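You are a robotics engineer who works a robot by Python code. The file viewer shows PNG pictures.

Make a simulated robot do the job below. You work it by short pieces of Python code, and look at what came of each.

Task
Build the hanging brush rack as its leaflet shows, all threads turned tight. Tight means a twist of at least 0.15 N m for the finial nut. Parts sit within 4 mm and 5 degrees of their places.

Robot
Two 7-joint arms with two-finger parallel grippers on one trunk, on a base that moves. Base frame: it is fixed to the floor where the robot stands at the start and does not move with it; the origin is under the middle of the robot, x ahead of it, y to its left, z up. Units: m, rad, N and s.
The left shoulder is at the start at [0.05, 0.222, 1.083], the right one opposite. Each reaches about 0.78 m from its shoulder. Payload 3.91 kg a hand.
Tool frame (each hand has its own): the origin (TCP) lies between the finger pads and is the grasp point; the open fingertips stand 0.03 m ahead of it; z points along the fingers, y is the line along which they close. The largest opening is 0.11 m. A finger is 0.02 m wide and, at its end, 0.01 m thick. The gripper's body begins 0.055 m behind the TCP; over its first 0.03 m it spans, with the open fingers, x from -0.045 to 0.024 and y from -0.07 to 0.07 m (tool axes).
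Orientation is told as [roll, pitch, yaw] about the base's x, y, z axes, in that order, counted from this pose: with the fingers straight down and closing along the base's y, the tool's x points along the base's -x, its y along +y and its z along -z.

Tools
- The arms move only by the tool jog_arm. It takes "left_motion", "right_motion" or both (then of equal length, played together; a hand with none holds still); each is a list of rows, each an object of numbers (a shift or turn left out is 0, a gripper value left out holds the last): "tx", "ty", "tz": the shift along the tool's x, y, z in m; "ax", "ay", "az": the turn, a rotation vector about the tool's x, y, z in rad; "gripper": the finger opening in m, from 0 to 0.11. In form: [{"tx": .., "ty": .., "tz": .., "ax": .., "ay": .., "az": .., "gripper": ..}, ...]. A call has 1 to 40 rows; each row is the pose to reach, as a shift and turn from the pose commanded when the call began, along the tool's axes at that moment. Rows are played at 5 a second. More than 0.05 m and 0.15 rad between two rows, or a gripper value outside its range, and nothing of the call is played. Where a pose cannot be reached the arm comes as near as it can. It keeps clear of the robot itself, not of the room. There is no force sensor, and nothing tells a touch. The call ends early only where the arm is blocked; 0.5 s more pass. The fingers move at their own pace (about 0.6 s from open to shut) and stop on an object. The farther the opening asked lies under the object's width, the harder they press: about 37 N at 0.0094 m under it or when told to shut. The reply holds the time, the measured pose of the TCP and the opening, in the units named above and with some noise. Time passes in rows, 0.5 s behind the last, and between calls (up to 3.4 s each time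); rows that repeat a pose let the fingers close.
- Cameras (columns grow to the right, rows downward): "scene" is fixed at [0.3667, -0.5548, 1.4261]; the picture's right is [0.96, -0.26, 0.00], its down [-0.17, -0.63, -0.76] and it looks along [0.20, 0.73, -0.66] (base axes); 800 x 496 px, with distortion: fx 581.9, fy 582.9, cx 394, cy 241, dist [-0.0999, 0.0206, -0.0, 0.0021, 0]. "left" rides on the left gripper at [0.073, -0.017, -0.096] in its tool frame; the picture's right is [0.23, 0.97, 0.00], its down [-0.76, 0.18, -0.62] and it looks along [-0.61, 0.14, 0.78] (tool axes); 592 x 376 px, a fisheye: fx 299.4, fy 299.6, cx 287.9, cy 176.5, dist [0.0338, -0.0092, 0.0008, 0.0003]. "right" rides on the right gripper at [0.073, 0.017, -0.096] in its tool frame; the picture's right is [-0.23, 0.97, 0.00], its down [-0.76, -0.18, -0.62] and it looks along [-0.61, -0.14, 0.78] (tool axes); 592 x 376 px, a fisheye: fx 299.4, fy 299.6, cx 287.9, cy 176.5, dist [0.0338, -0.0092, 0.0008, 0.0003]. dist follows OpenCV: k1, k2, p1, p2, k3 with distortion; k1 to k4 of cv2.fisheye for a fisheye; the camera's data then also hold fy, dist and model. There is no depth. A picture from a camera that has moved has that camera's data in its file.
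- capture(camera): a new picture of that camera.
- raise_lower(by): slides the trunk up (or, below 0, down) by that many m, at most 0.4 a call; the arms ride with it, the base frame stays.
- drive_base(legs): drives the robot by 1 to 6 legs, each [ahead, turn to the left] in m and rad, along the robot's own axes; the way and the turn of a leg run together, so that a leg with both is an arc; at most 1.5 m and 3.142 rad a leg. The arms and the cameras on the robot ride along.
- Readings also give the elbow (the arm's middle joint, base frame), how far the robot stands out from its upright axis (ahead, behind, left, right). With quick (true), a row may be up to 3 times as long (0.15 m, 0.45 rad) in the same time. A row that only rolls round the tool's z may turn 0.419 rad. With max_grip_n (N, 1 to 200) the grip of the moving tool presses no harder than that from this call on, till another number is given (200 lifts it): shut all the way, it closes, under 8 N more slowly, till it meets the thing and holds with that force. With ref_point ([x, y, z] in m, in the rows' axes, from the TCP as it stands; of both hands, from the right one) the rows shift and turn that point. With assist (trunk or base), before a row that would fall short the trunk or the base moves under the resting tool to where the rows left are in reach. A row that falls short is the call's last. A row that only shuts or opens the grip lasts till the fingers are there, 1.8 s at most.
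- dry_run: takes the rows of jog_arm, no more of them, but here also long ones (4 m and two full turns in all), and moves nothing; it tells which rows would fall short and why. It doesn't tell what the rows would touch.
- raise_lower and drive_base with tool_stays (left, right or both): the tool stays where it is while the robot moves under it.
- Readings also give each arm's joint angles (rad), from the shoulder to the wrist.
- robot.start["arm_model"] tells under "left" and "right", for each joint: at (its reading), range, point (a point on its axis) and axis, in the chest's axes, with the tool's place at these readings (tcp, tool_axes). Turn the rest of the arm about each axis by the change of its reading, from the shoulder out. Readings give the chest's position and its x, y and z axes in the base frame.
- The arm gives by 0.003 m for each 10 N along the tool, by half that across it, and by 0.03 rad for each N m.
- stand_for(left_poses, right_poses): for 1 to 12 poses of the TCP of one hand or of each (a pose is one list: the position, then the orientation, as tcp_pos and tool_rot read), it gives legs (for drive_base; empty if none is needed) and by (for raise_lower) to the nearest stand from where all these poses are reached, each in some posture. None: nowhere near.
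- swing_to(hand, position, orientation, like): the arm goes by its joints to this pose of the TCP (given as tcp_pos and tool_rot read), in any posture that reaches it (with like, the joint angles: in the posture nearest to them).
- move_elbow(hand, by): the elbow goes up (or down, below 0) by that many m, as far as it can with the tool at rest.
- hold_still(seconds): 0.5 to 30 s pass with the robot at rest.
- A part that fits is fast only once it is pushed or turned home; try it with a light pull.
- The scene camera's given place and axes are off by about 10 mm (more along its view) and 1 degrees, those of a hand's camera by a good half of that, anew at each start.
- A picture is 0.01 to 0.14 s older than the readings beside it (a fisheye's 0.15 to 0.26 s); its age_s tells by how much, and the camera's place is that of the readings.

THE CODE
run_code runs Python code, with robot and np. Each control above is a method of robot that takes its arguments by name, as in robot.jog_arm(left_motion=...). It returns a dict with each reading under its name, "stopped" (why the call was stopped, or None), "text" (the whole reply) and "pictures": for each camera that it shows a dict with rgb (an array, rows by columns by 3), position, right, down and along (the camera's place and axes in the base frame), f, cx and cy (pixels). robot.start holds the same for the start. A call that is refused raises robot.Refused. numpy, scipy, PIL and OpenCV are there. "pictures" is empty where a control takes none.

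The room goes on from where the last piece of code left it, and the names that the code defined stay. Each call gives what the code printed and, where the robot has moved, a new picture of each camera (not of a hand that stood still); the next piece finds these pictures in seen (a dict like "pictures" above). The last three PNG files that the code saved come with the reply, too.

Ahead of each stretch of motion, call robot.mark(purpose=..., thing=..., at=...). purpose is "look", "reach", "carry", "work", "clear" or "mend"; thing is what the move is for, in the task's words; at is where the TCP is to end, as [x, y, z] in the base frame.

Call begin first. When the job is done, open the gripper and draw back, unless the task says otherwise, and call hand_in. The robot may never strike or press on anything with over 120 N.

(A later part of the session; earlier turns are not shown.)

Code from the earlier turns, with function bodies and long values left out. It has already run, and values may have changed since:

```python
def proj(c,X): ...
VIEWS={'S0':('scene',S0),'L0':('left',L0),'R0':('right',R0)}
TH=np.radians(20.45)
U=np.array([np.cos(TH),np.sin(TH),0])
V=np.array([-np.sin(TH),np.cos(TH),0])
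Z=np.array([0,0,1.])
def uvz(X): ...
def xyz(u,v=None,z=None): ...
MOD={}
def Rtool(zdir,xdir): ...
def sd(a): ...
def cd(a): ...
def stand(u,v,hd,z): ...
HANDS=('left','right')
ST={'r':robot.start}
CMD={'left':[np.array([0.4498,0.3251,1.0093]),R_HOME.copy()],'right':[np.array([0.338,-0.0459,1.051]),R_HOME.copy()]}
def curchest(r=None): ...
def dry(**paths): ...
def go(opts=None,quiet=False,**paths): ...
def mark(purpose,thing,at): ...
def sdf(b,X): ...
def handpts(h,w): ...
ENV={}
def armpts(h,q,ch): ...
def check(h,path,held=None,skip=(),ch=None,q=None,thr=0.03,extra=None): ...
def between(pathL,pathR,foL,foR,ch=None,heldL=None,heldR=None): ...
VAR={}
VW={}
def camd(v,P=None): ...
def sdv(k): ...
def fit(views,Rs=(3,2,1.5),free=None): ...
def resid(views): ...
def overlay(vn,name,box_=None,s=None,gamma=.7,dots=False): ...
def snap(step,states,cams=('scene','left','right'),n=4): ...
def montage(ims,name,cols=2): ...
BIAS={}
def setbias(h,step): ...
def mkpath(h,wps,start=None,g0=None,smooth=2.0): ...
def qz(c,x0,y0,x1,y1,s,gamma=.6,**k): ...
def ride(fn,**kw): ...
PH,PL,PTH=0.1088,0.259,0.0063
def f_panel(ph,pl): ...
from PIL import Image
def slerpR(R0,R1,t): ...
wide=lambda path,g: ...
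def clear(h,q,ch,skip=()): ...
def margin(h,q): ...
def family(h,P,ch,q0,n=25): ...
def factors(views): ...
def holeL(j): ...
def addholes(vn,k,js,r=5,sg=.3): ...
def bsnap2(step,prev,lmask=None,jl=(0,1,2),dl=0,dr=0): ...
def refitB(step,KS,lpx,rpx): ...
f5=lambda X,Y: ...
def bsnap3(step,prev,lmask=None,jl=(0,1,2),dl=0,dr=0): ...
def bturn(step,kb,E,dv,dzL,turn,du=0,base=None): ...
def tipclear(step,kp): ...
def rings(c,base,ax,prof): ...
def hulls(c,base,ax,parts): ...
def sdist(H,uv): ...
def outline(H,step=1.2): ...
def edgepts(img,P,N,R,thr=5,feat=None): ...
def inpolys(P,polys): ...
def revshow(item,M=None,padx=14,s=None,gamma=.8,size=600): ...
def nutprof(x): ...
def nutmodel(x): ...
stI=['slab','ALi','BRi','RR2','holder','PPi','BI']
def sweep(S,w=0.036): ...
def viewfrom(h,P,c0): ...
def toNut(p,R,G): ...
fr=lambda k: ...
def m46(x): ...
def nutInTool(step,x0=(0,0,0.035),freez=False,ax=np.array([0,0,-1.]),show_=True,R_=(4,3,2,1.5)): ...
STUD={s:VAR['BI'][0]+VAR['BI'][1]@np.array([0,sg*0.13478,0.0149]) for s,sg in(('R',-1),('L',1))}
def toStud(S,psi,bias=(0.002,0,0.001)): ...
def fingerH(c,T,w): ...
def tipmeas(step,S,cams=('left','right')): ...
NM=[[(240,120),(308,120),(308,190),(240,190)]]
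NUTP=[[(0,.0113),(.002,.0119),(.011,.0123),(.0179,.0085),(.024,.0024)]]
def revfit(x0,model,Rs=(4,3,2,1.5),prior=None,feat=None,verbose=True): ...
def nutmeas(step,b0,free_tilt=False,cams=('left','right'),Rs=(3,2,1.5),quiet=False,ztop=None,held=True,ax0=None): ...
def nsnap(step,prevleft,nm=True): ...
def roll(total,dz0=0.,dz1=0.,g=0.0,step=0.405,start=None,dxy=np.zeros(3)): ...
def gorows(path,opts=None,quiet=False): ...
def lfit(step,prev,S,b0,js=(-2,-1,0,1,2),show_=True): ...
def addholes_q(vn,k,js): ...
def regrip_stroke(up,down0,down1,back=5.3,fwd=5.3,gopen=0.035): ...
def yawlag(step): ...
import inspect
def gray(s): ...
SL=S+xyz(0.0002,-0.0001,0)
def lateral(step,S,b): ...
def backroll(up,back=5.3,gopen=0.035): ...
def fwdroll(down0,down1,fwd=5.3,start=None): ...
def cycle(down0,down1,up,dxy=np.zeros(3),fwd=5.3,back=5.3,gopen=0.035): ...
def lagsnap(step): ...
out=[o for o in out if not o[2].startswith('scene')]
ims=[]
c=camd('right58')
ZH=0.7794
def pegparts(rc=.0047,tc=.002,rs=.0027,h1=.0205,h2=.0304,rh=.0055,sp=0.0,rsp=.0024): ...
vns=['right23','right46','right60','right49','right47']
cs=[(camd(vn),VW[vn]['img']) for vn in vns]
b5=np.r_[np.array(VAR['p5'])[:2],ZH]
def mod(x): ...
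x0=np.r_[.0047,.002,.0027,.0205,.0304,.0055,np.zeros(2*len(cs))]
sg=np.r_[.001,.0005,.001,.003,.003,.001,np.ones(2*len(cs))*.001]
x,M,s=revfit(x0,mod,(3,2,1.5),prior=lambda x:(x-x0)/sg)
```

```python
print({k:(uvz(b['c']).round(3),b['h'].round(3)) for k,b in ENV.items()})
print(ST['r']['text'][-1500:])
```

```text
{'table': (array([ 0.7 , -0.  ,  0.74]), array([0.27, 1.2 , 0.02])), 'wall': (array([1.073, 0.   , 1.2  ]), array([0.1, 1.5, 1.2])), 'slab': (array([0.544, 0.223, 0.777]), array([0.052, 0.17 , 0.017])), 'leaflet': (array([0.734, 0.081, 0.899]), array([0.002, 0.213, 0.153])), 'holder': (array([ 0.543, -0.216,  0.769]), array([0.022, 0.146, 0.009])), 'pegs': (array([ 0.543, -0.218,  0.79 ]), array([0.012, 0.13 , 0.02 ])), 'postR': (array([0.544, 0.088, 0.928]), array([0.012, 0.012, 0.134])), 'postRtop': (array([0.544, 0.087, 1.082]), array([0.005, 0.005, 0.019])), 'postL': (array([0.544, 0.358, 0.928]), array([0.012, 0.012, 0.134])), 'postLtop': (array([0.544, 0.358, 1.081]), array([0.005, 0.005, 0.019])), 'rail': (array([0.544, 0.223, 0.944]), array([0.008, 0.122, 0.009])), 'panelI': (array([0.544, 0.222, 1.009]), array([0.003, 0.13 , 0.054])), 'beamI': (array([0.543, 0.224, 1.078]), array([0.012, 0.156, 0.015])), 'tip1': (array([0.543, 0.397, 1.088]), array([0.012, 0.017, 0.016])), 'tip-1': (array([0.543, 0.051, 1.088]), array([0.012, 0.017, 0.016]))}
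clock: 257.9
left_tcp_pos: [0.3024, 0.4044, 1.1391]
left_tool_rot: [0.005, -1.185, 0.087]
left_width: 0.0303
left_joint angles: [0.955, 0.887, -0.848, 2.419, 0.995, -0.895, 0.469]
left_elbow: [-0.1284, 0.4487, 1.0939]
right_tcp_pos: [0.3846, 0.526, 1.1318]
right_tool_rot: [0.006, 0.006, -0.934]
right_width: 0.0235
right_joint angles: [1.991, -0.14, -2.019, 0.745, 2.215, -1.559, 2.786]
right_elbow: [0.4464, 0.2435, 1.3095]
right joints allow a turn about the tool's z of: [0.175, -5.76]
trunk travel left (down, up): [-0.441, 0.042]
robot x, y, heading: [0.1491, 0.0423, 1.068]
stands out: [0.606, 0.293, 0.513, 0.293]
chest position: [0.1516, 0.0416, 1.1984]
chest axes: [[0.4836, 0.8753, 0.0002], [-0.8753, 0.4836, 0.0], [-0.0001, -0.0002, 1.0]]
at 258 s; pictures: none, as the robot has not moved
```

```python
print(MOD['right']['rng'].round(2).T, MOD['left']['rng'].round(2).T)
HC=0.026; ZG=0.021   # head centre above the collar's underside; head centre along the tool's z
def pegR(beta,d,s): return np.array([d*sd(beta)+s*cd(beta),np.cross(d*cd(beta)-s*sd(beta),d*sd(beta)+s*cd(beta)),d*cd(beta)-s*sd(beta)]).T
def atHolder(i,beta,psi,up=0.):
    R=pegR(beta,-Z,xyz(cd(psi),sd(psi),0)); b=np.r_[np.array(VAR[f'p{i}'])[:2],ZH]; return b+(HC+up)*Z-R[:,2]*ZG,R
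def holeW(j,k='BI'): return VAR[k][0]+VAR[k][1]@holeL(j)
def atHole(j,beta,phi,out=0.,k='BI'):
    R=pegR(beta,U,-V*cd(phi)-Z*sd(phi)); return holeW(j,k)-(HC+out)*U-R[:,2]*ZG,R
def backstop(tau,gap=0.,ov=0.018,v=None):
    R=Rtool((sd(tau),0,-cd(tau)),(-1,0,0)); e=VAR['BI'][0]+0.01246*U+0.015*Z
    if v is not None: e=e+(v-e@V)*V
    return e-R@np.array([0.01+gap,0,0.03-ov]),R
print([uvz(holeW(j)).round(4) for j in range(-2,3)])
qR=np.array([1.55,2.24,-2.33,2.01,1.19,-0.87,-1.04]); qL=np.array(ST['r']['left_joint angles'])
def best(h,P,ch,seeds,n=12):
    bq=None; bs=-9
    for q0 in seeds:
        for q in family(h,P,ch,q0,n):
            X,rad=armpts(h,q,ch); wd=np.linalg.norm((X[10:]-ch[0])[:,:2],axis=1).min()
            s=min(margin(h,q),0.6,(wd-0.2)*6,(clear(h,q,ch)[0]-0.02)*10,(abs(q[3])-0.35))
            if s>bs: bs,bq=s,q
    return bs,bq
import time; t0=time.time()
for st in [(0.0,0.0,15,1.15),(0.0,0.05,10,1.1),(0.03,0.1,0,1.15),(0.0,0.1,20,1.1),(-0.05,0.05,15,1.15),(0.05,0.15,10,1.15)]:
    ch=stand(*st); print(st)
    for tau in (10,25): s,q=best('left',backstop(tau),ch,[qL]); print('  L',tau,round(s,2),None if q is None else q.round(2))
    for beta in (35,):
        for psi in (-90,-135,180):
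            o=[best('right',atHolder(i,beta,psi),ch,[qR]) for i in (1,5)]; print('  H',beta,psi,[(round(s,2),None if q is None else q.round(1).tolist()) for s,q in o])
        for phi in (0,-30):
            o=[best('right',atHole(j,beta,phi,out),ch,[qR,[1.2,1.2,-1.2,2,1,-1,-1]]) for j,out in ((-2,.04),(2,0))]; print('  B',beta,phi,[(round(s,2),None if q is None else q.round(1).tolist()) for s,q in o])
print(time.time()-t0)
```

```text
[[-1.15 -0.4  -2.57  0.03 -2.86 -2.01 -3.  ]
 [ 2.97  2.57  2.57  2.51  2.86  2.01  3.  ]] [[-1.15 -0.4  -2.57  0.03 -2.86 -2.01 -3.  ]
 [ 2.97  2.57  2.57  2.51  2.86  2.01  3.  ]]
[array([0.5303, 0.1337, 1.078 ]), array([0.5305, 0.1787, 1.0781]), array([0.5307, 0.2236, 1.0781]), array([0.5308, 0.2685, 1.0782]), array([0.531 , 0.3135, 1.0782])]
(0.0, 0.0, 15, 1.15)
  L 10 0.41 [ 2.04  0.06 -2.13  0.76  2.21 -1.42  0.32]
  L 25 0.6 [ 1.83  0.33 -1.56  1.2   1.51 -1.4   0.63]
  H 35 -90 [(0.6, [1.4, 1.0, -2.0, 1.5, 2.2, -0.7, -1.2]), (0.6, [1.1, 1.2, -1.6, 1.2, 2.2, -1.1, -1.6])]
  H 35 -135 [(0.6, [1.4, 1.1, -2.0, 1.9, 0.9, -0.5, 0.6]), (0.6, [1.4, 1.4, -1.9, 1.7, 1.7, -0.4, -0.4])]
  H 35 180 [(0.59, [1.4, 0.8, -1.9, 1.9, 0.6, -1.2, 1.7]), (0.58, [1.3, 1.3, -1.9, 1.9, 0.6, -0.8, 1.4])]
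  B 35 0 [(0.28, [1.8, 0.4, -2.1, 2.2, -0.1, -1.5, 0.5]), (0.35, [1.3, -0.1, -1.6, 1.5, -0.2, -1.2, 0.0])]
  B 35 -30 [(0.29, [2.1, 0.3, -2.1, 2.2, 0.4, -1.3, 0.1]), (0.3, [1.5, -0.1, -1.6, 1.4, 0.3, -1.3, -0.5])]
(0.0, 0.05, 10, 1.1)
  L 10 0.42 [ 2.14  0.07 -2.11  0.77  2.23 -1.51  0.41]
  L 25 0.6 [ 2.06  0.31 -1.77  1.21  1.74 -1.37  0.71]
  H 35 -90 [(0.6, [1.6, 1.0, -2.0, 1.4, 2.3, -0.9, -1.3]), (0.6, [1.3, 1.1, -1.6, 1.1, 2.2, -1.3, -1.6])]
  H 35 -135 [(0.6, [1.5, 1.1, -1.9, 1.9, 1.2, -0.6, 0.3]), (0.6, [1.5, 1.4, -1.9, 1.6, 1.9, -0.6, -0.6])]
  H 35 180 [(0.53, [1.6, 0.9, -2.0, 2.0, 0.7, -1.1, 1.6]), (0.6, [1.5, 1.3, -1.9, 1.9, 0.8, -0.8, 1.1])]
  B 35 0 [(0.18, [2.1, 0.4, -2.2, 2.3, -0.0, -1.3, 0.6]), (0.41, [1.5, 0.0, -1.5, 1.6, -0.1, -1.2, -0.0])]
  B 35 -30 [(0.23, [2.3, 0.4, -2.1, 2.3, 0.5, -1.1, -0.0]), (0.36, [1.7, -0.0, -1.6, 1.6, 0.4, -1.2, -0.5])]
(0.03, 0.1, 0, 1.15)
  L 10 0.56 [ 2.11  0.42 -1.94  1.35  1.94 -1.45  0.84]
  L 25 0.6 [ 2.04  0.55 -1.78  1.63  1.59 -1.38  1.07]
  H 35 -90 [(0.6, [1.4, 0.8, -1.9, 1.3, 2.3, -0.9, -1.4]), (np.float64(0.42), [1.0, 0.8, -1.1, 0.8, 1.9, -1.5, -1.8])]
  H 35 -135 [(0.6, [1.4, 1.0, -1.9, 1.7, 1.3, -0.5, 0.1]), (0.6, [1.4, 1.2, -1.9, 1.4, 2.1, -0.6, -0.9])]
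  H 35 180 [(0.6, [1.3, 0.8, -1.9, 1.9, 0.6, -1.0, 1.5]), (0.6, [1.4, 1.2, -1.9, 1.7, 0.8, -0.7, 1.0])]
  B 35 0 [(0.16, [1.7, 0.5, -2.0, 2.4, -0.3, -1.3, 0.4]), (0.37, [1.3, -0.0, -1.6, 1.7, -0.3, -1.1, -0.1])]
  B 35 -30 [(0.15, [2.1, 0.4, -2.1, 2.4, 0.3, -1.2, 0.1]), (0.32, [1.5, -0.1, -1.6, 1.7, 0.3, -1.3, -0.5])]
(0.0, 0.1, 20, 1.1)
  L 10 -9 None
  L 25 0.31 [ 1.97 -0.09 -1.6   0.86  1.67 -1.42  0.63]
  H 35 -90 [(0.6, [1.5, 1.4, -1.9, 1.5, 2.2, -0.9, -1.4]), (0.6, [0.9, 1.4, -1.2, 1.1, 2.3, -1.3, -1.8])]
  H 35 -135 [(0.55, [1.5, 1.5, -2.0, 2.0, 1.4, -0.6, 0.1]), (0.6, [1.6, 1.7, -2.0, 1.6, 2.1, -0.7, -0.9])]
  H 35 180 [(0.37, [1.6, 1.4, -2.0, 2.1, 0.6, -1.0, 1.5]), (0.57, [1.5, 1.7, -2.0, 1.9, 0.9, -0.7, 0.9])]
  B 35 0 [(-9, None), (0.53, [1.9, 0.3, -2.0, 2.0, 0.1, -1.3, 0.5])]
  B 35 -30 [(-9, None), (0.59, [2.1, 0.3, -1.9, 1.9, 0.6, -1.2, -0.2])]
(-0.05, 0.05, 15, 1.15)
  L 10 -9 None
  L 25 0.43 [ 1.79  0.03 -1.5   0.78  1.46 -1.4   0.5 ]
  H 35 -90 [(0.6, [1.3, 0.9, -1.8, 1.2, 2.3, -0.9, -1.4]), (np.float64(0.33), [1.0, 1.0, -1.1, 0.7, 2.0, -1.4, -1.8])]
  H 35 -135 [(0.6, [1.4, 1.1, -1.9, 1.6, 1.4, -0.5, 0.1]), (0.6, [1.4, 1.3, -1.9, 1.4, 2.2, -0.5, -0.8])]
  H 35 180 [(0.6, [1.4, 0.9, -1.9, 1.8, 0.7, -1.0, 1.5]), (0.6, [1.4, 1.3, -1.9, 1.7, 0.8, -0.7, 1.1])]
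  B 35 0 [(0.29, [1.7, 0.7, -2.0, 2.2, -0.3, -1.2, 0.4]), (0.54, [1.4, 0.1, -1.6, 1.5, -0.2, -1.1, 0.0])]
  B 35 -30 [(0.3, [2.0, 0.6, -2.0, 2.2, 0.3, -1.2, -0.1]), (0.49, [1.5, 0.1, -1.6, 1.5, 0.3, -1.2, -0.6])]
(0.05, 0.15, 10, 1.15)
  L 10 0.48 [ 2.    0.08 -1.76  1.14  1.89 -1.5   0.86]
  L 25 0.6 [ 1.98  0.2  -1.69  1.45  1.59 -1.38  1.09]
  H 35 -90 [(0.6, [1.3, 1.2, -1.8, 1.5, 2.2, -0.9, -1.5]), (np.float64(0.56), [0.9, 1.2, -1.3, 0.9, 2.2, -1.4, -1.9])]
  H 35 -135 [(0.6, [1.4, 1.4, -1.9, 1.9, 1.4, -0.4, -0.1]), (0.59, [1.0, 1.5, -1.5, 1.5, 2.3, -0.6, -1.2])]
  H 35 180 [(0.42, [1.4, 1.3, -2.0, 2.1, 0.5, -0.9, 1.5]), (0.6, [1.4, 1.6, -2.0, 1.8, 0.8, -0.5, 0.9])]
  B 35 0 [(-9, None), (0.42, [1.7, 0.2, -2.0, 2.1, -0.1, -1.4, 0.4])]
  B 35 -30 [(-9, None), (0.44, [2.0, 0.2, -2.0, 2.1, 0.4, -1.3, -0.0])]
10.668607950210571
at 258 s; pictures: none, as the robot has not moved
```

```python
def score(st,beta=35,psi=-155,phi=0,tau=15,verbose=False):
    ch=stand(*st); res={}
    res['L']=best('left',backstop(tau),ch,[[2.0,0.3,-1.8,1.2,1.8,-1.4,0.7]],8)
    res['Lup']=best('left',(backstop(tau)[0]+0.04*Z+0.005*U,backstop(tau)[1]),ch,[[2.0,0.3,-1.8,1.2,1.8,-1.4,0.7]],8)
    for i in (1,5): res[f'H{i}']=best('right',atHolder(i,beta,psi),ch,[[1.4,1.1,-1.9,1.8,0.9,-0.8,1.0]],8)
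    for j,out in ((-2,.04),(2,0)): res[f'B{j}']=best('right',atHole(j,beta,phi,out),ch,[[1.6,0.3,-1.9,1.9,-0.2,-1.2,0.3]],8)
    if verbose:
        for k,(s,q) in res.items(): print('  ',k,round(s,2),None if q is None else q.round(2))
    return min(s for s,q in res.values()),[round(float(s),2) for s,q in res.values()]
t0=time.time(); out=[]
for u in (-0.04,0.0,0.04):
    for v in (-0.06,0.0,0.06):
        for hd in (0,10,20):
            for z in (1.15,1.21):
                s,l=score((u,v,hd,z)); out.append((round(s,2),u,v,hd,z,l))
out.sort(key=lambda o:-o[0]); [print(o) for o in out[:16]]; print(time.time()-t0)
```

```text
(np.float64(0.35), -0.04, 0.06, 10, 1.21, [0.48, 0.35, 0.6, 0.6, 0.39, 0.44])
(0.29, 0.0, 0.0, 20, 1.21, [0.48, 0.39, 0.6, 0.6, 0.29, 0.45])
(0.28, 0.0, 0.06, 10, 1.21, [0.6, 0.6, 0.6, 0.6, 0.28, 0.44])
(0.25, 0.0, 0.06, 0, 1.15, [0.6, 0.57, 0.6, 0.6, 0.33, 0.25])
(0.24, -0.04, 0.06, 0, 1.15, [0.59, 0.54, 0.6, 0.6, 0.47, 0.24])
(0.24, 0.0, 0.0, 10, 1.15, [0.6, 0.56, 0.6, 0.6, 0.35, 0.24])
(0.24, 0.0, 0.06, 0, 1.21, [0.6, 0.6, 0.6, 0.6, 0.41, 0.24])
(0.24, 0.04, 0.06, 0, 1.21, [0.6, 0.6, 0.6, 0.6, 0.3, 0.24])
(0.23, -0.04, 0.0, 10, 1.21, [0.52, 0.39, 0.6, 0.6, 0.54, 0.23])
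(0.23, 0.0, -0.06, 20, 1.21, [0.49, 0.36, 0.6, 0.6, 0.47, 0.23])
(0.23, 0.0, 0.0, 10, 1.21, [0.6, 0.6, 0.6, 0.6, 0.43, 0.23])
(0.22, -0.04, 0.06, 0, 1.21, [0.6, 0.6, 0.6, 0.6, 0.54, 0.22])
(0.22, 0.04, -0.06, 20, 1.15, [0.6, 0.58, 0.43, 0.42, 0.32, 0.22])
(0.22, 0.04, 0.0, 10, 1.15, [0.6, 0.58, 0.51, 0.58, 0.25, 0.22])
(0.22, 0.04, 0.0, 10, 1.21, [0.6, 0.6, 0.6, 0.6, 0.31, 0.22])
(0.22, 0.04, 0.06, 0, 1.15, [0.6, 0.57, 0.6, 0.6, 0.22, 0.24])
26.422300338745117
at 258 s; pictures: none, as the robot has not moved
```

```python
def arcs(legs,st0):
    u,v,h=st0; h=np.radians(h); out=[]
    for a,t in legs:
        for i in range(10):
            hm=h+t/20; u+=a/10*np.cos(hm); v+=a/10*np.sin(hm); h+=t/10; out.append((u,v,np.degrees(h)))
    return out
r=ST['r']; bx_,by_,bh_=r['robot x, y, heading']; st0=(*uvz(np.array([bx_,by_,0]))[:2],np.degrees(bh_-TH)); print(st0)
ENV['nutR']=dict(c=STUD['R']+0.012*Z,h=np.array([.012,.012,.012]),R=ENV['slab']['R']); ENV['nutL']=dict(c=np.r_[SL[:2],1.093]+0.012*Z,h=np.array([.012,.012,.012]),R=ENV['slab']['R'])
for legs in ([(-0.17,-0.35)],[(-0.15,-0.3)],[(-0.03,-0.55),(-0.13,0.12)],[(-0.03,-0.5),(-0.13,0.1)],[(-0.02,-0.65),(-0.135,0.2)],[(-0.02,-0.45),(-0.13,0.0)],[(0,-0.42),(-0.15,0.0)]):
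    A=arcs(legs,st0); st=(*A[-1],1.2); s,l=score(st)
    c0=curchest(); near={}
    for h in HANDS:
        p,R=CMD[h]; p=p+(0.035*Z if h=='right' else 0); X=np.vstack(list(handpts(h,0.035).values()))@R.T+p; Xc=(X-c0[0])@c0[1]
        for a in A:
            ch=stand(*a,c0[0][2]); Xw=ch[0]+Xc@ch[1].T
            d=min((float(sdf(b,Xw).min()),n) for n,b in ENV.items())
            if d[0]<near.get(h,(9,))[0]: near[h]=(round(d[0],3),d[1])
    print(legs,np.round(st,3),l,near)
```

```text
(np.float64(0.1544825277621652), np.float64(-0.012459880264747938), np.float64(40.74189251997193))
[(-0.17, -0.35)] [ 0.009 -0.099 20.688  1.2  ] [0.48, 0.34, 0.6, 0.6, 0.56, 0.09] {'left': (0.086, 'beamI'), 'right': (0.015, 'nutL')}
[(-0.15, -0.3)] [ 0.028 -0.092 23.553  1.2  ] [0.56, 0.43, 0.59, 0.53, 0.47, 0.19] {'left': (0.086, 'beamI'), 'right': (0.015, 'nutL')}
[(-0.03, -0.55), (-0.13, 0.12)] [ 0.001 -0.053 16.105  1.2  ] [0.6, 0.51, 0.6, 0.6, 0.49, 0.17] {'left': (0.002, 'nutR'), 'right': (0.016, 'nutL')}
[(-0.03, -0.5), (-0.13, 0.1)] [ 0.002 -0.059 17.824  1.2  ] [0.58, 0.45, 0.6, 0.6, 0.48, 0.19] {'left': (0.002, 'nutR'), 'right': (0.015, 'nutL')}
[(-0.02, -0.65), (-0.135, 0.2)] [ 0.003 -0.041 14.959  1.2  ] [0.6, 0.58, 0.6, 0.6, 0.46, 0.19] {'left': (0.002, 'nutR'), 'right': (0.015, 'nutR')}
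[(-0.02, -0.45), (-0.13, 0.0)] [ 0.011 -0.055 14.959  1.2  ] [0.6, 0.6, 0.6, 0.6, 0.49, 0.14] {'left': (0.019, 'nutR'), 'right': (0.015, 'nutL')}
[(0, -0.42), (-0.15, 0.0)] [ 0.011 -0.056 16.678  1.2  ] [0.6, 0.58, 0.6, 0.6, 0.46, 0.17] {'left': (0.015, 'nutR'), 'right': (0.015, 'nutL')}
at 258 s; pictures: none, as the robot has not moved
```

```python
for beta in (35,42):
  for legs in ([(-0.15,-0.3)],[(-0.15,-0.24)],[(-0.13,-0.24)],[(-0.13,-0.18)],[(-0.15,-0.18)],[(-0.11,-0.2)]):
    A=arcs(legs,st0); st=(*A[-1],1.2); s,l=score(st,beta=beta,psi=-150); print(beta,legs,np.round(st,3),l)
st=(*arcs([(-0.14,-0.23)],st0)[-1],1.2); score(st,beta=40,psi=-150,verbose=True)
```

```text
35 [(-0.15, -0.3)] [ 0.028 -0.092 23.553  1.2  ] [0.56, 0.43, 0.59, 0.55, 0.47, 0.19]
35 [(-0.15, -0.24)] [ 0.03  -0.096 26.991  1.2  ] [0.44, 0.29, 0.54, 0.51, 0.43, 0.25]
35 [(-0.13, -0.24)] [ 0.047 -0.085 26.991  1.2  ] [0.57, 0.5, 0.48, 0.46, 0.37, 0.28]
35 [(-0.13, -0.18)] [ 0.049 -0.088 30.429  1.2  ] [0.47, 0.37, 0.43, 0.43, 0.33, 0.34]
35 [(-0.15, -0.18)] [ 0.033 -0.1   30.429  1.2  ] [0.31, 0.1, 0.5, 0.47, 0.39, 0.32]
35 [(-0.11, -0.2)] [ 0.065 -0.075 29.283  1.2  ] [0.56, 0.52, 0.39, 0.4, 0.26, 0.34]
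42 [(-0.15, -0.3)] [ 0.028 -0.092 23.553  1.2  ] [0.56, 0.43, 0.56, 0.54, 0.42, 0.27]
42 [(-0.15, -0.24)] [ 0.03  -0.096 26.991  1.2  ] [0.44, 0.29, 0.52, 0.5, 0.38, 0.34]
42 [(-0.13, -0.24)] [ 0.047 -0.085 26.991  1.2  ] [0.57, 0.5, 0.46, 0.46, 0.32, 0.36]
42 [(-0.13, -0.18)] [ 0.049 -0.088 30.429  1.2  ] [0.47, 0.37, 0.42, 0.43, 0.28, 0.42]
42 [(-0.15, -0.18)] [ 0.033 -0.1   30.429  1.2  ] [0.31, 0.1, 0.48, 0.47, 0.35, 0.4]
42 [(-0.11, -0.2)] [ 0.065 -0.075 29.283  1.2  ] [0.56, 0.52, 0.38, 0.41, 0.24, 0.42]
   L 0.52 [ 1.73  0.12 -1.54  0.87  1.59 -1.46  0.27]
   Lup 0.38 [ 2.02  0.   -2.14  0.73  2.25 -1.31  0.12]
   H1 0.49 [ 1.16  1.   -1.98  2.03  0.13 -0.94  1.68]
   H5 0.48 [ 1.07  1.49 -1.97  2.04 -0.07 -0.52  1.63]
   B-2 0.36 [ 1.49  0.36 -1.96  2.16 -0.28 -1.64  0.31]
   B2 0.34 [ 1.24 -0.07 -1.59  1.33 -0.35 -1.19  0.07]
at 258 s; pictures: none, as the robot has not moved
```

```python
p,R=CMD['right']
mark('clear','finial nut on the left post',p+0.04*Z)
Pc=[(p,R,0.034),(p+0.001*Z,R,0.034),(p+0.009*Z,R,0.034),(p+0.025*Z,R,0.034),(p+0.04*Z,R,0.034)]
d=dry(right=Pc)
if 'every row' in d['text']:
    go(right=Pc+[Pc[-1]])
    snap(73,stI); c=VIEWS['R73'][1]['cmd']['right']; VAR['t_right_73']=(c[0]+BIAS['right'][0],c[1]@BIAS['right'][1]); yawlag(73)
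    k,h,im=lfit(73,'BI',STUD['L'],0.0); k,h2,im2=lfit(73,'BI',STUD['R'],0.0); montage([im2,im],'n1.png')
```

```text
dry 5 rows: every row is in reach
t 259.5 stopped None base [0.1491, 0.0423, 1.068] chest [0.1516, 0.0416, 1.1984]
right uvz [0.5428 0.3574 1.1696] meas-cmd mm [-0.5 -2.4  2. ] mrad [ 7.1 -3.2  0.6] | fk-cmd [-0.7 -1.9  0.8] [ 8.5 -3.7  2.6] w 0.0336
   q [2.028, -0.173, -1.979, 0.641, 2.217, -1.656, 2.758] elbow [0.498 0.075 1.32 ]
   chest lean (x up, y up) mrad 0.2 -0.1
73 true-cmd tool axes mrad [-7.1  5.9 -3.5] [0.14 0.21 0.62 1.06 0.74 0.89]
step 73: nut base above beam -0.24 mm, lateral 0.16, n 55 | beam end off [ 1.11 -0.21 -0.17]
step 73: nut base above beam 0.06 mm, lateral -0.07, n 43 | beam end off [ 0.01 -0.2  -0.06]
at 260 s; pictures: scene, right, n1.png
```

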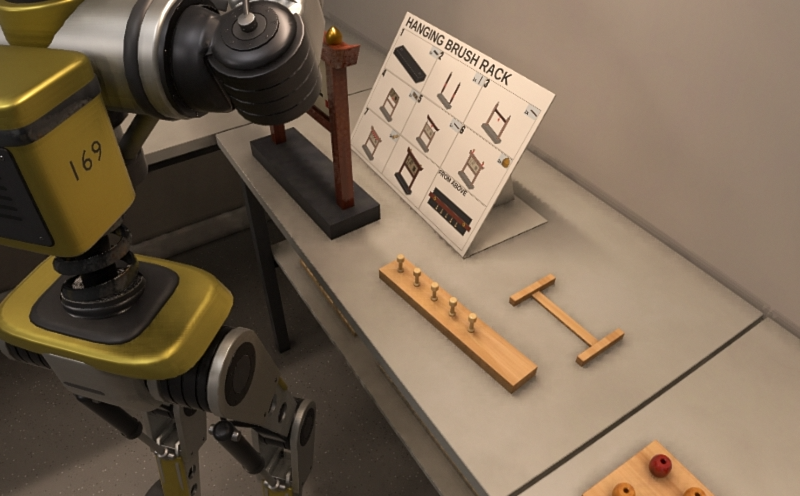

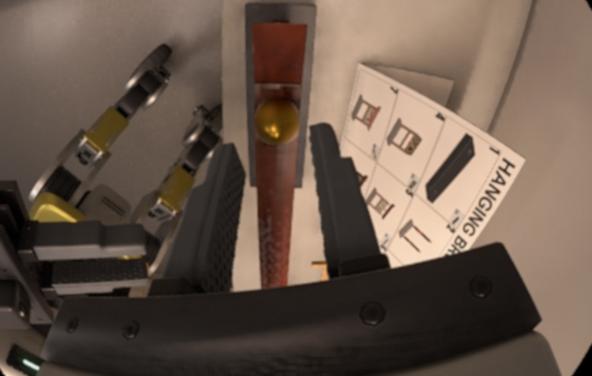

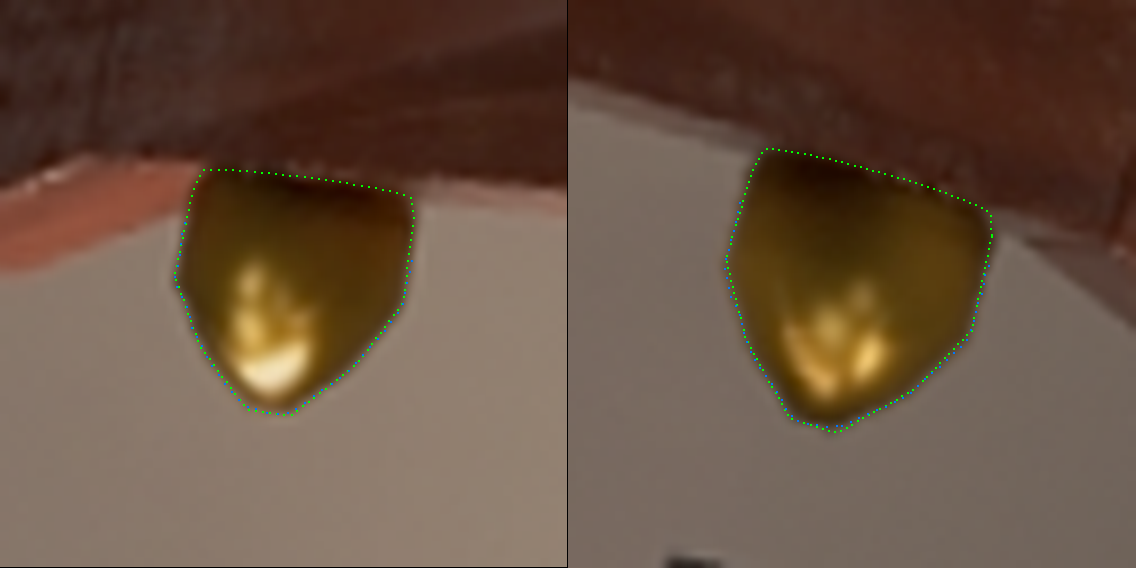

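```python
GP=lambda i,up=0.:atHolder(i,40,-150,up)
mark('reach','pegs',GP(1)[0])
r=ride(robot.drive_base,legs=[[-0.14,-0.24]])
bx_,by_,bh_=r['robot x, y, heading']; print(uvz(np.array([bx_,by_,0])),np.degrees(bh_-TH))
vs=snap(74,stI)
Image.fromarray(np.asarray(VW['left74']['img']).astype(np.uint8)).save('n1.png')
```

```text
t 261.1 stopped None base [0.0696, -0.072, 0.834] chest [0.0691, -0.0716, 1.1997]
left uvz [0.3661 0.124  1.1394] meas-cmd mm [-1.4 -7.6  0.2] mrad [ 2.2  0.9 -4.5] | fk-cmd [-0.3 -6.2  0.1] [ 2.3  0.8 -5.3] w 0.0303
   q [0.953, 0.888, -0.848, 2.421, 0.995, -0.894, 0.469] elbow [0.034 0.404 1.093]
right uvz [0.5023 0.1788 1.1692] meas-cmd mm [-0.5 -3.5  1.6] mrad [ 5.2 -4.8  0.6] | fk-cmd [-0.6 -2.4  1.7] [ 6.4 -3.5  1.5] w 0.0336
   q [2.026, -0.171, -1.977, 0.641, 2.215, -1.658, 2.758] elbow [ 0.389 -0.086  1.323]
   chest lean (x up, y up) mrad 0.3 0.2
[ 0.0401 -0.0918  0.    ] 27.334680113910654
at 261 s; pictures: scene, right, left, n1.png
```

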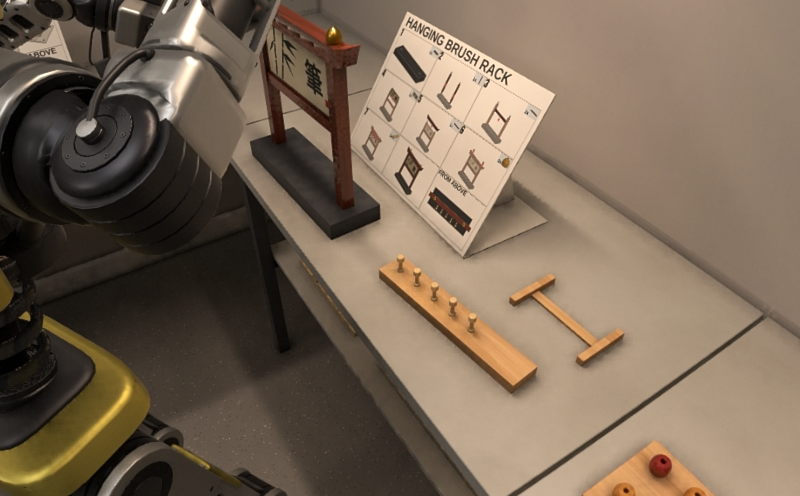

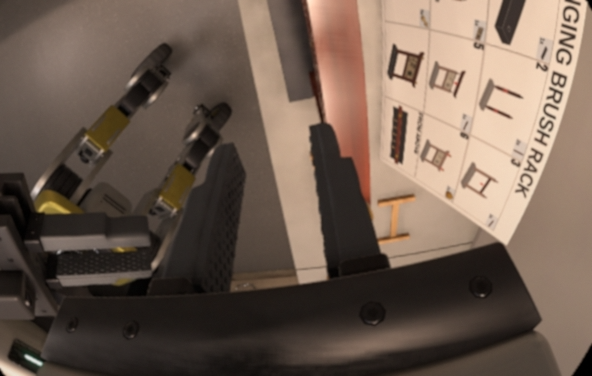

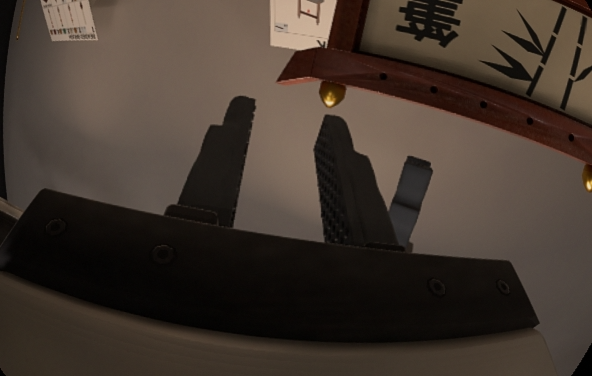

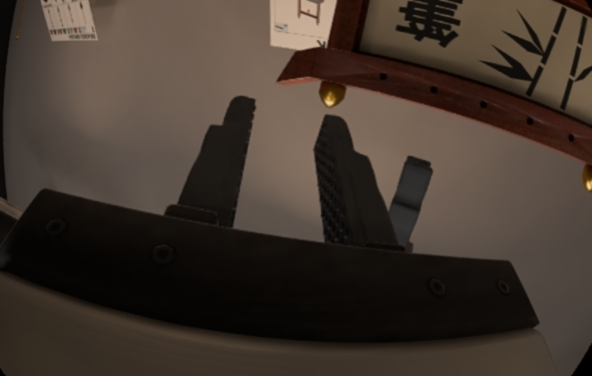

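```python
VW['left74']['only']=['BI','ALi','BRi']; VW['scene74']['only']=['holder','slab']; VW['right74']['only']=['slab','BI']; VW['right74']['masks']=NM
fit(['left74'],(6,4,3),free=lambda k:k=='t_left_74'); addholes('left74','BI',(-2,-1,0,1,2)); fit(['left74'],(3,2,1.5),free=lambda k:k=='t_left_74'); resid(['left74']); setbias('left',74)
CMD['left']=[VAR['t_left_74'][0].copy(),VAR['t_left_74'][1].copy()]; BIAS['left']=(np.zeros(3),np.eye(3))
TAU=15; BETA=40; PSI=-150; GO=0.028
pl,Rl=CMD['left']; Bs=backstop(TAU); Bh=(Bs[0]+0.036*Z+0.006*U,Bs[1])
PL=mkpath('left',[dict(p=xyz(0.365,0.21,1.16),R=slerpR(Rl,Bh[1],.15),v=.02),dict(p=xyz(0.41,0.24,1.18),R=slerpR(Rl,Bh[1],.45),v=.02,g=0.11),dict(p=xyz(0.52,0.225,1.175),R=slerpR(Rl,Bh[1],.9),v=.025),dict(p=Bh[0],R=Bh[1],v=.015)],smooth=2.5)
p,R=CMD['right']; G=GP(1,0.03); G=(G[0]-0.002*U-0.001*Z,G[1])
PR=mkpath('right',[dict(p=xyz(0.53,0.02,1.18),R=slerpR(R,G[1],.2),v=.04),dict(p=xyz(0.54,-0.1,1.07),R=slerpR(R,G[1],.6),v=.04,g=GO),dict(p=G[0]+0.06*Z,R=slerpR(R,G[1],.97),v=.04),dict(p=G[0],R=G[1],v=.018)],smooth=2.5)
foL=check('left',wide(PL,0.11)); foR=check('right',wide(PR,0.034)); between(PL,PR,foL,foR)
print(np.array([f[0] for f in foR])[::2].round(2)); print(np.array([f[0] for f in foL])[::3].round(2)); d=dry(left=PL,right=PR)
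```

```text
left74 -2 [-1.98  2.15]; left74 -1 [-2.25  2.48]; left74 0 [-2.47  2.36]; left74 1 [-2.43  2.64]; left74 2 [-2.32  2.7 ]; 
('left74', 'BRi') 23 med 0.81; ('left74', 'BI') 443 med 0.20; 
left true-cmd mm [-0.3 -5.6 -1.2] tool-axes mrad [3.9 2.9 1.5]
left 19 rows; near: {'finger-beamI': (21.4, 18)}
   ik err max 0.0000 q end [ 1.69  0.06 -1.26  0.76  1.37 -1.62  0.21] elbow [0.246 0.263 1.243]
right 23 rows; near: {'finger-nutR': (28.0, 2), 'finger-pegs': (10.9, 22)}
   ik err max 0.0000 q end [ 1.42  0.98 -2.2   2.11  0.19 -0.96  1.77] elbow [ 0.451 -0.397  1.161]
between arms min 0.069 at row 0
[[ 2.03 -0.15 -1.97  0.67  2.2  -1.66  2.75]
 [ 2.12  0.09 -1.96  1.06  2.13 -1.59  2.71]
 [ 2.2   0.34 -1.98  1.39  2.04 -1.56  2.58]
 [ 2.23  0.51 -2.01  1.64  1.9  -1.5   2.44]
 [ 2.22  0.65 -2.05  1.86  1.71 -1.42  2.3 ]
 [ 2.2   0.8  -2.1   2.05  1.5  -1.35  2.14]
 [ 2.13  0.92 -2.16  2.19  1.24 -1.27  2.01]
 [ 1.99  0.96 -2.22  2.27  0.93 -1.18  1.92]
 [ 1.82  0.99 -2.28  2.27  0.61 -1.08  1.83]
 [ 1.65  0.99 -2.29  2.22  0.36 -1.    1.78]
 [ 1.5   0.98 -2.25  2.15  0.24 -0.97  1.78]
 [ 1.42  0.98 -2.2   2.11  0.19 -0.96  1.77]]
[[ 0.95  0.9  -0.84  2.42  1.01 -0.89  0.46]
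 [ 1.02  1.01 -0.79  2.34  1.25 -0.91  0.34]
 [ 1.17  0.98 -0.8   2.17  1.42 -1.13  0.29]
 [ 1.43  0.71 -0.95  1.83  1.4  -1.46  0.37]
 [ 1.61  0.38 -1.12  1.35  1.37 -1.64  0.38]
 [ 1.67  0.17 -1.21  0.97  1.36 -1.65  0.28]
 [ 1.69  0.06 -1.26  0.76  1.37 -1.62  0.21]]
dry 23 rows: every row is in reach
at 261 s; pictures: scene
```

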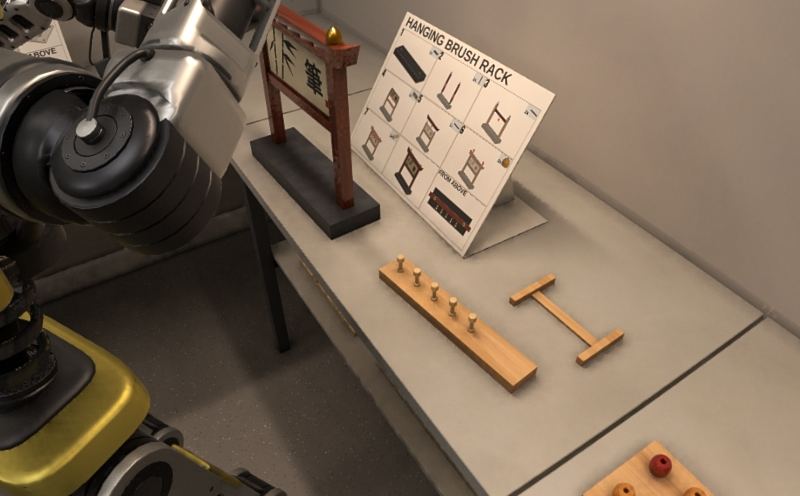

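```python
mark('reach','first peg; left hand to back the top beam',GP(1)[0])
r=go(left=PL,right=PR+[PR[-1]])
vs=snap(75,stI)
VW['left75']['only']=['BI','slab','ALi','BRi']; VW['right75']['only']=['holder','slab']; VW['scene75']['only']=['holder','slab']
overlay('left75','n1.png',(0,0,592,376),3); overlay('right75','n2.png',(0,0,592,376),3)
```

```text
t 266.0 stopped None base [0.0693, -0.0725, 0.834] chest [0.0682, -0.0732, 1.1923]
left uvz [0.5673 0.2205 1.1452] meas-cmd mm [-0.8 -3.1  1.8] mrad [ 1.9 -5.2 -0.4] | fk-cmd [-1.  -3.3  0.7] [ 0.6 -5.1 -1.8] w 0.1098
   q [1.691, 0.047, -1.204, 0.745, 1.318, -1.649, 0.199] elbow [0.247 0.259 1.236]
right uvz [ 0.5228 -0.1044  0.8522] meas-cmd mm [ 2.1 -2.8  1.7] mrad [ 3.6 -0.1 -3.9] | fk-cmd [ 0.6 -2.  -0.2] [ 6.8 -1.9 -0.4] w 0.0287
   q [1.408, 1.004, -2.162, 2.124, 0.209, -0.958, 1.73] elbow [ 0.448 -0.406  1.155]
   chest lean (x up, y up) mrad 0.0 0.0
Traceback (most recent call last):
  File "code19", line 198, in overlay
    for k,(ei,ts,uv,T) in samples(vn).items():
                          ~~~~~~~^^^^
  File "code19", line 102, in samples
    v=VW[vn]; c=camd(v); O=occluders(v); out={}
                           ~~~~~~~~~^^^
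  File "code19", line 80, in occluders
    P=objpose(k,v['step']); O+=[(P,lo,hi) for lo,hi in SHAPE[STATE[k][0]](*VAR['d_'+STATE[k][0]])[0]]
                                                       ~~~~~~~~~~~~~~~~~~^^^^^^^^^^^^^^^^^^^^^^^^
  File "code80", line 4, in f_panel
    return [((0,-PL/2+.0015,-PH/2+.0015),(PTH,PL/2-.0015,PH/2-.0015))],poly([(0,-pl/2,-ph/2),(0,pl/2,-ph/2),(0,pl/2,ph/2),(0,-pl/2,ph/2)])
                ^^^
TypeError: bad operand type for unary -: 'list'
at 266 s; pictures: scene, right, left
```

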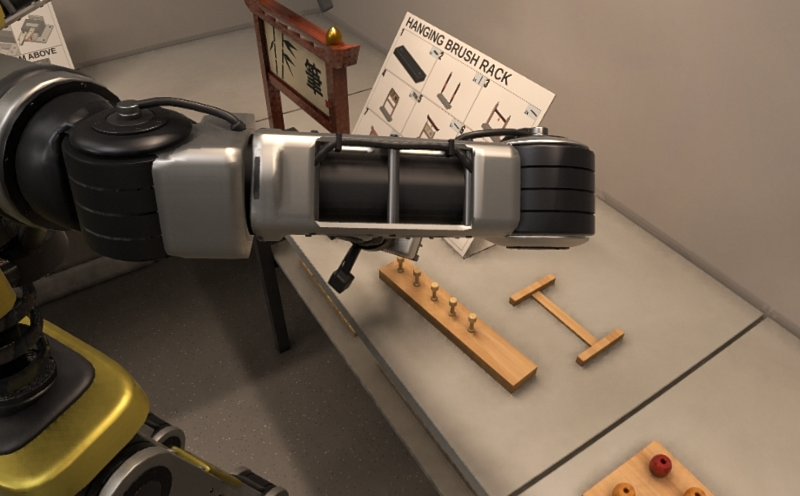

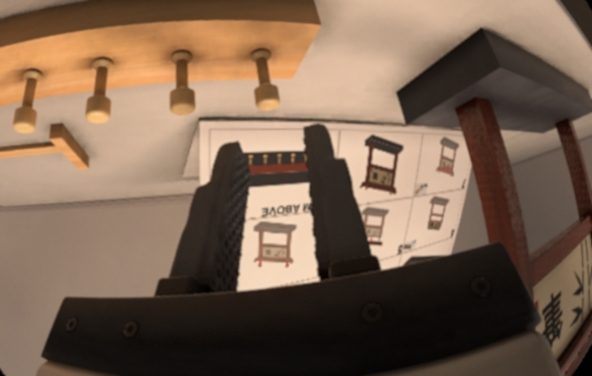

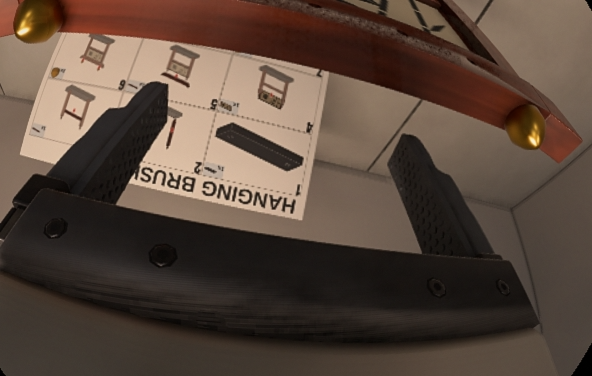

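```python
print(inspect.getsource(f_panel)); print(VAR.get('d_panel'), PH, PTH)
import types
new=['PL','PR','HC','ZG','GO','TAU','BETA','PSI','GP','SL','best','score','arcs','cycle','track','lateral','mod','ZH','Bs','Bh','G','A','st','st0','qR','qL','cs','out','b5','pl','Rl','dl','tgt','Pc','Pm','Pn','foL','foR','backstop','holeW','gray','near','legs']
def names(co):
    s=set(co.co_names)
    for c_ in co.co_consts:
        if isinstance(c_,types.CodeType): s|=names(c_)
    return s
for k,f in list(globals().items()):
    if isinstance(f,types.FunctionType) and f.__code__.co_filename.startswith('code'):
        n=int(f.__code__.co_filename[4:]); u_=[x for x in new if x in names(f.__code__)]
        if u_ and n<150: print(k,f.__code__.co_filename,u_)
print(ENV['panelI']['h'])
```

```text
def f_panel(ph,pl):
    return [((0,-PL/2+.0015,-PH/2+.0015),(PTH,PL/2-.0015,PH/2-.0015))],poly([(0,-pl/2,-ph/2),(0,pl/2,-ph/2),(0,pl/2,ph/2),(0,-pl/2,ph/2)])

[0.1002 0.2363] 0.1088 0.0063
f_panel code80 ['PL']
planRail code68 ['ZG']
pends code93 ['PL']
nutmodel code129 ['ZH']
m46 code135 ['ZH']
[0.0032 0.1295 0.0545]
at 266 s; pictures: none, as the robot has not moved
```

```python
PL=0.259
for vn in ('left75','right75'):
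    fit([vn],(8,6,4,3,2,1.5),free=lambda k:k==f't_{vn[:-2]}_75'); resid([vn]); setbias(vn[:-2],75); print(sdv(f't_{vn[:-2]}_75'))
overlay('left75','n1.png',(0,0,592,230),3); overlay('right75','n2.png',(0,0,592,260),3)
def camat(h,T):
    m=VAR['m_'+h]; return (T[0]+T[1]@m[0],T[1]@m[1])
```

```text
('left75', 'ALi') 90 med 0.30; ('left75', 'BI') 736 med 0.36; 
left true-cmd mm [-1.1 -2.3  0.5] tool-axes mrad [-3.5 -6.8  2.2]
[0.24 0.39 0.21 1.7  1.25 1.01]
('right75', 'slab') 354 med 0.20; ('right75', 'holder') 395 med 0.16; 
right true-cmd mm [ 1.8 -1.   3.8] tool-axes mrad [ 2.6 -6.4  7.6]
[0.18 0.2  0.21 0.82 1.47 0.75]
at 266 s; pictures: n1.png, n2.png
```

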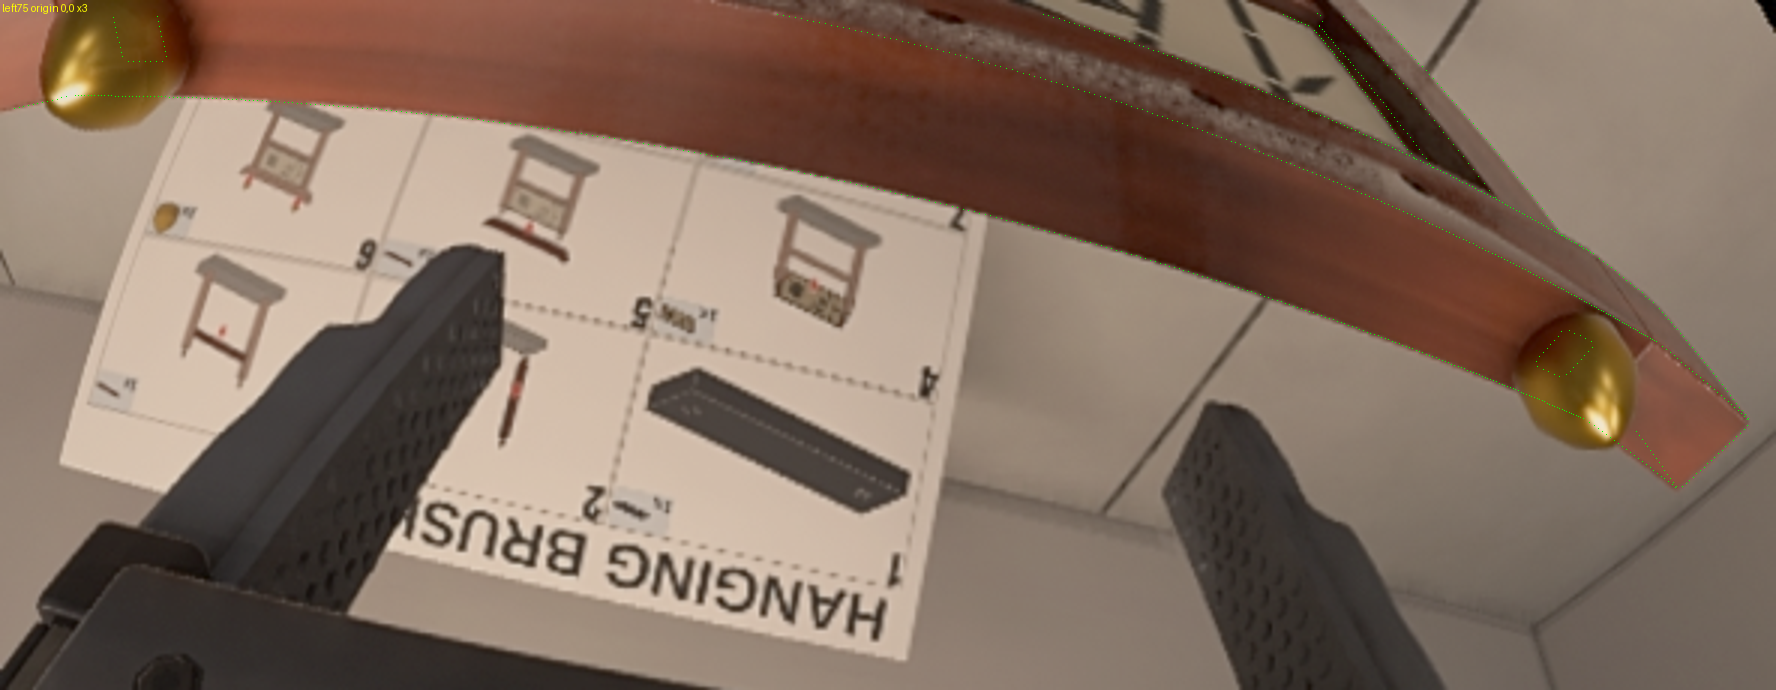

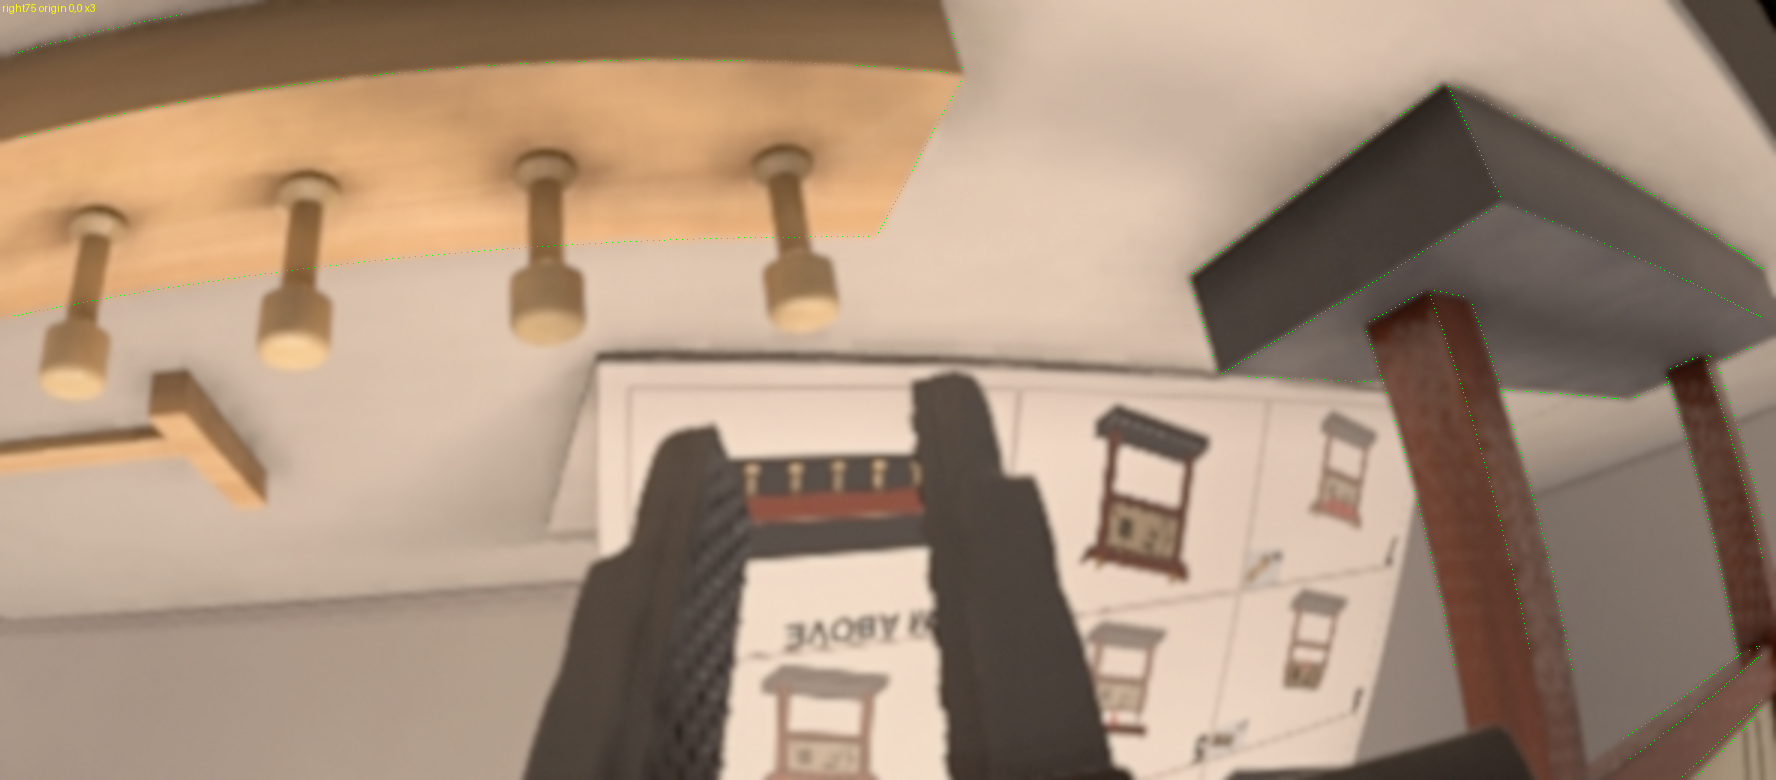

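```python
c=camd('right75'); img=VW['right75']['img']
def pegparts(rc=.0048,tc=.002,rs=.0027,h1=.0205,h2=.0304,rh=.0057,sp=0.0,rsp=.0024):
    P=[[(0,rc),(tc,rc)],[(tc,rs),(h1,rs)],[(h1,rh-.002),(h1+.0016,rh),(h2-.0006,rh),(h2,rh-.0006)]]
    if sp: P.append([(-sp,rsp-.0005),(-sp+.0006,rsp),(0,rsp)])
    return P
B0=[np.r_[np.array(VAR[f'p{i}'])[:2],ZH] for i in range(1,5)]
def axv(a,b): w=Z+xyz(a,b,0); return w/np.linalg.norm(w)
def modp(x): return [(c,img,B0[i]+xyz(x[6+4*i],x[7+4*i],0),axv(x[8+4*i]*30,x[9+4*i]*30),pegparts(*x[:6]),None) for i in range(4)]
x0=np.r_[.005,.002,.0027,.0205,.0304,.0057,np.zeros(16)]; sg=np.r_[.001,.0005,.001,.003,.003,.001,np.ones(16)*.001]
x,M,s=revfit(x0,modp,(3,2,1.5,1.5),prior=lambda x:(x-x0)/sg); print((x[:6]*1e3).round(2)); print((x[6:].reshape(4,4)*[1e3,1e3,3e4,3e4]).round(1))
montage([revshow(a,m,padx=10,size=700) for a,m in zip(modp(x),M)],'n1.png',cols=2)
for tau,ov,v in ((15,.018,None),(15,.024,None),(15,.024,0.2135),(20,.024,0.2135),(10,.024,0.2135)):
    T=backstop(tau,ov=ov,v=v); cc=viewfrom('left',T,VW['left75']); print(tau,ov,v,uvz(cc['position']).round(3))
    for o in (0,0.015): print('   ',[proj(cc,holeW(j)-o*U)[0].round(0).tolist() for j in range(-2,3)])
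    X=np.vstack([handpts('left',.11)[k] for k in ('cam','body')])@T[1].T+T[0]
    from scipy.spatial import cKDTree
    ds=[]
    for j in range(-2,3):
        for o in (0,0.02,0.04,0.06):
            Q=atHole(j,BETA,0,o); Y=np.vstack(list(handpts('right',.028).values()))@Q[1].T+Q[0]; ds.append(cKDTree(X).query(Y)[0].min())
    print('   room',(np.array(ds).reshape(5,4).min(1)*1e3).round(0))
```

```text
n [142, 149, 140, 137] med 0.09
[ 5.51  1.41  2.76 20.28 30.32  5.75]
[[ 1.1  0.5 -0.2 -0.5]
 [ 1.1  0.5 -8.9 -0.7]
 [ 1.2  0.6 -5.6  1.5]
 [ 1.   0.6 -1.7 -1.6]]
15 0.018 None [0.476 0.209 1.179]
    [[88.0, 19.0], [191.0, 28.0], [309.0, 51.0], [414.0, 82.0], [490.0, 112.0]]
    [[83.0, -15.0], [192.0, -9.0], [320.0, 16.0], [431.0, 53.0], [509.0, 88.0]]
   room [56. 50. 31. 22. 26.]
15 0.024 None [0.478 0.209 1.173]
    [[80.0, 22.0], [186.0, 31.0], [310.0, 55.0], [419.0, 87.0], [497.0, 118.0]]
    [[74.0, -13.0], [187.0, -8.0], [322.0, 18.0], [438.0, 57.0], [517.0, 94.0]]
   room [51. 46. 27. 17. 23.]
15 0.024 0.2135 [0.478 0.199 1.173]
    [[101.0, 23.0], [213.0, 35.0], [336.0, 62.0], [439.0, 95.0], [511.0, 123.0]]
    [[96.0, -14.0], [217.0, -4.0], [351.0, 26.0], [459.0, 66.0], [530.0, 101.0]]
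   room [49. 42. 23. 16. 29.]
20 0.024 0.2135 [0.471 0.199 1.166]
    [[98.0, 23.0], [212.0, 35.0], [338.0, 62.0], [442.0, 96.0], [514.0, 125.0]]
    [[91.0, -13.0], [214.0, -4.0], [353.0, 28.0], [464.0, 69.0], [535.0, 105.0]]
   room [45. 31. 14.  8. 22.]
10 0.024 0.2135 [0.485 0.199 1.18 ]
    [[104.0, 24.0], [214.0, 36.0], [335.0, 62.0], [436.0, 94.0], [507.0, 122.0]]
    [[102.0, -13.0], [219.0, -3.0], [348.0, 26.0], [454.0, 64.0], [525.0, 99.0]]
   room [52. 51. 32. 25. 37.]
at 266 s; pictures: n1.png
```

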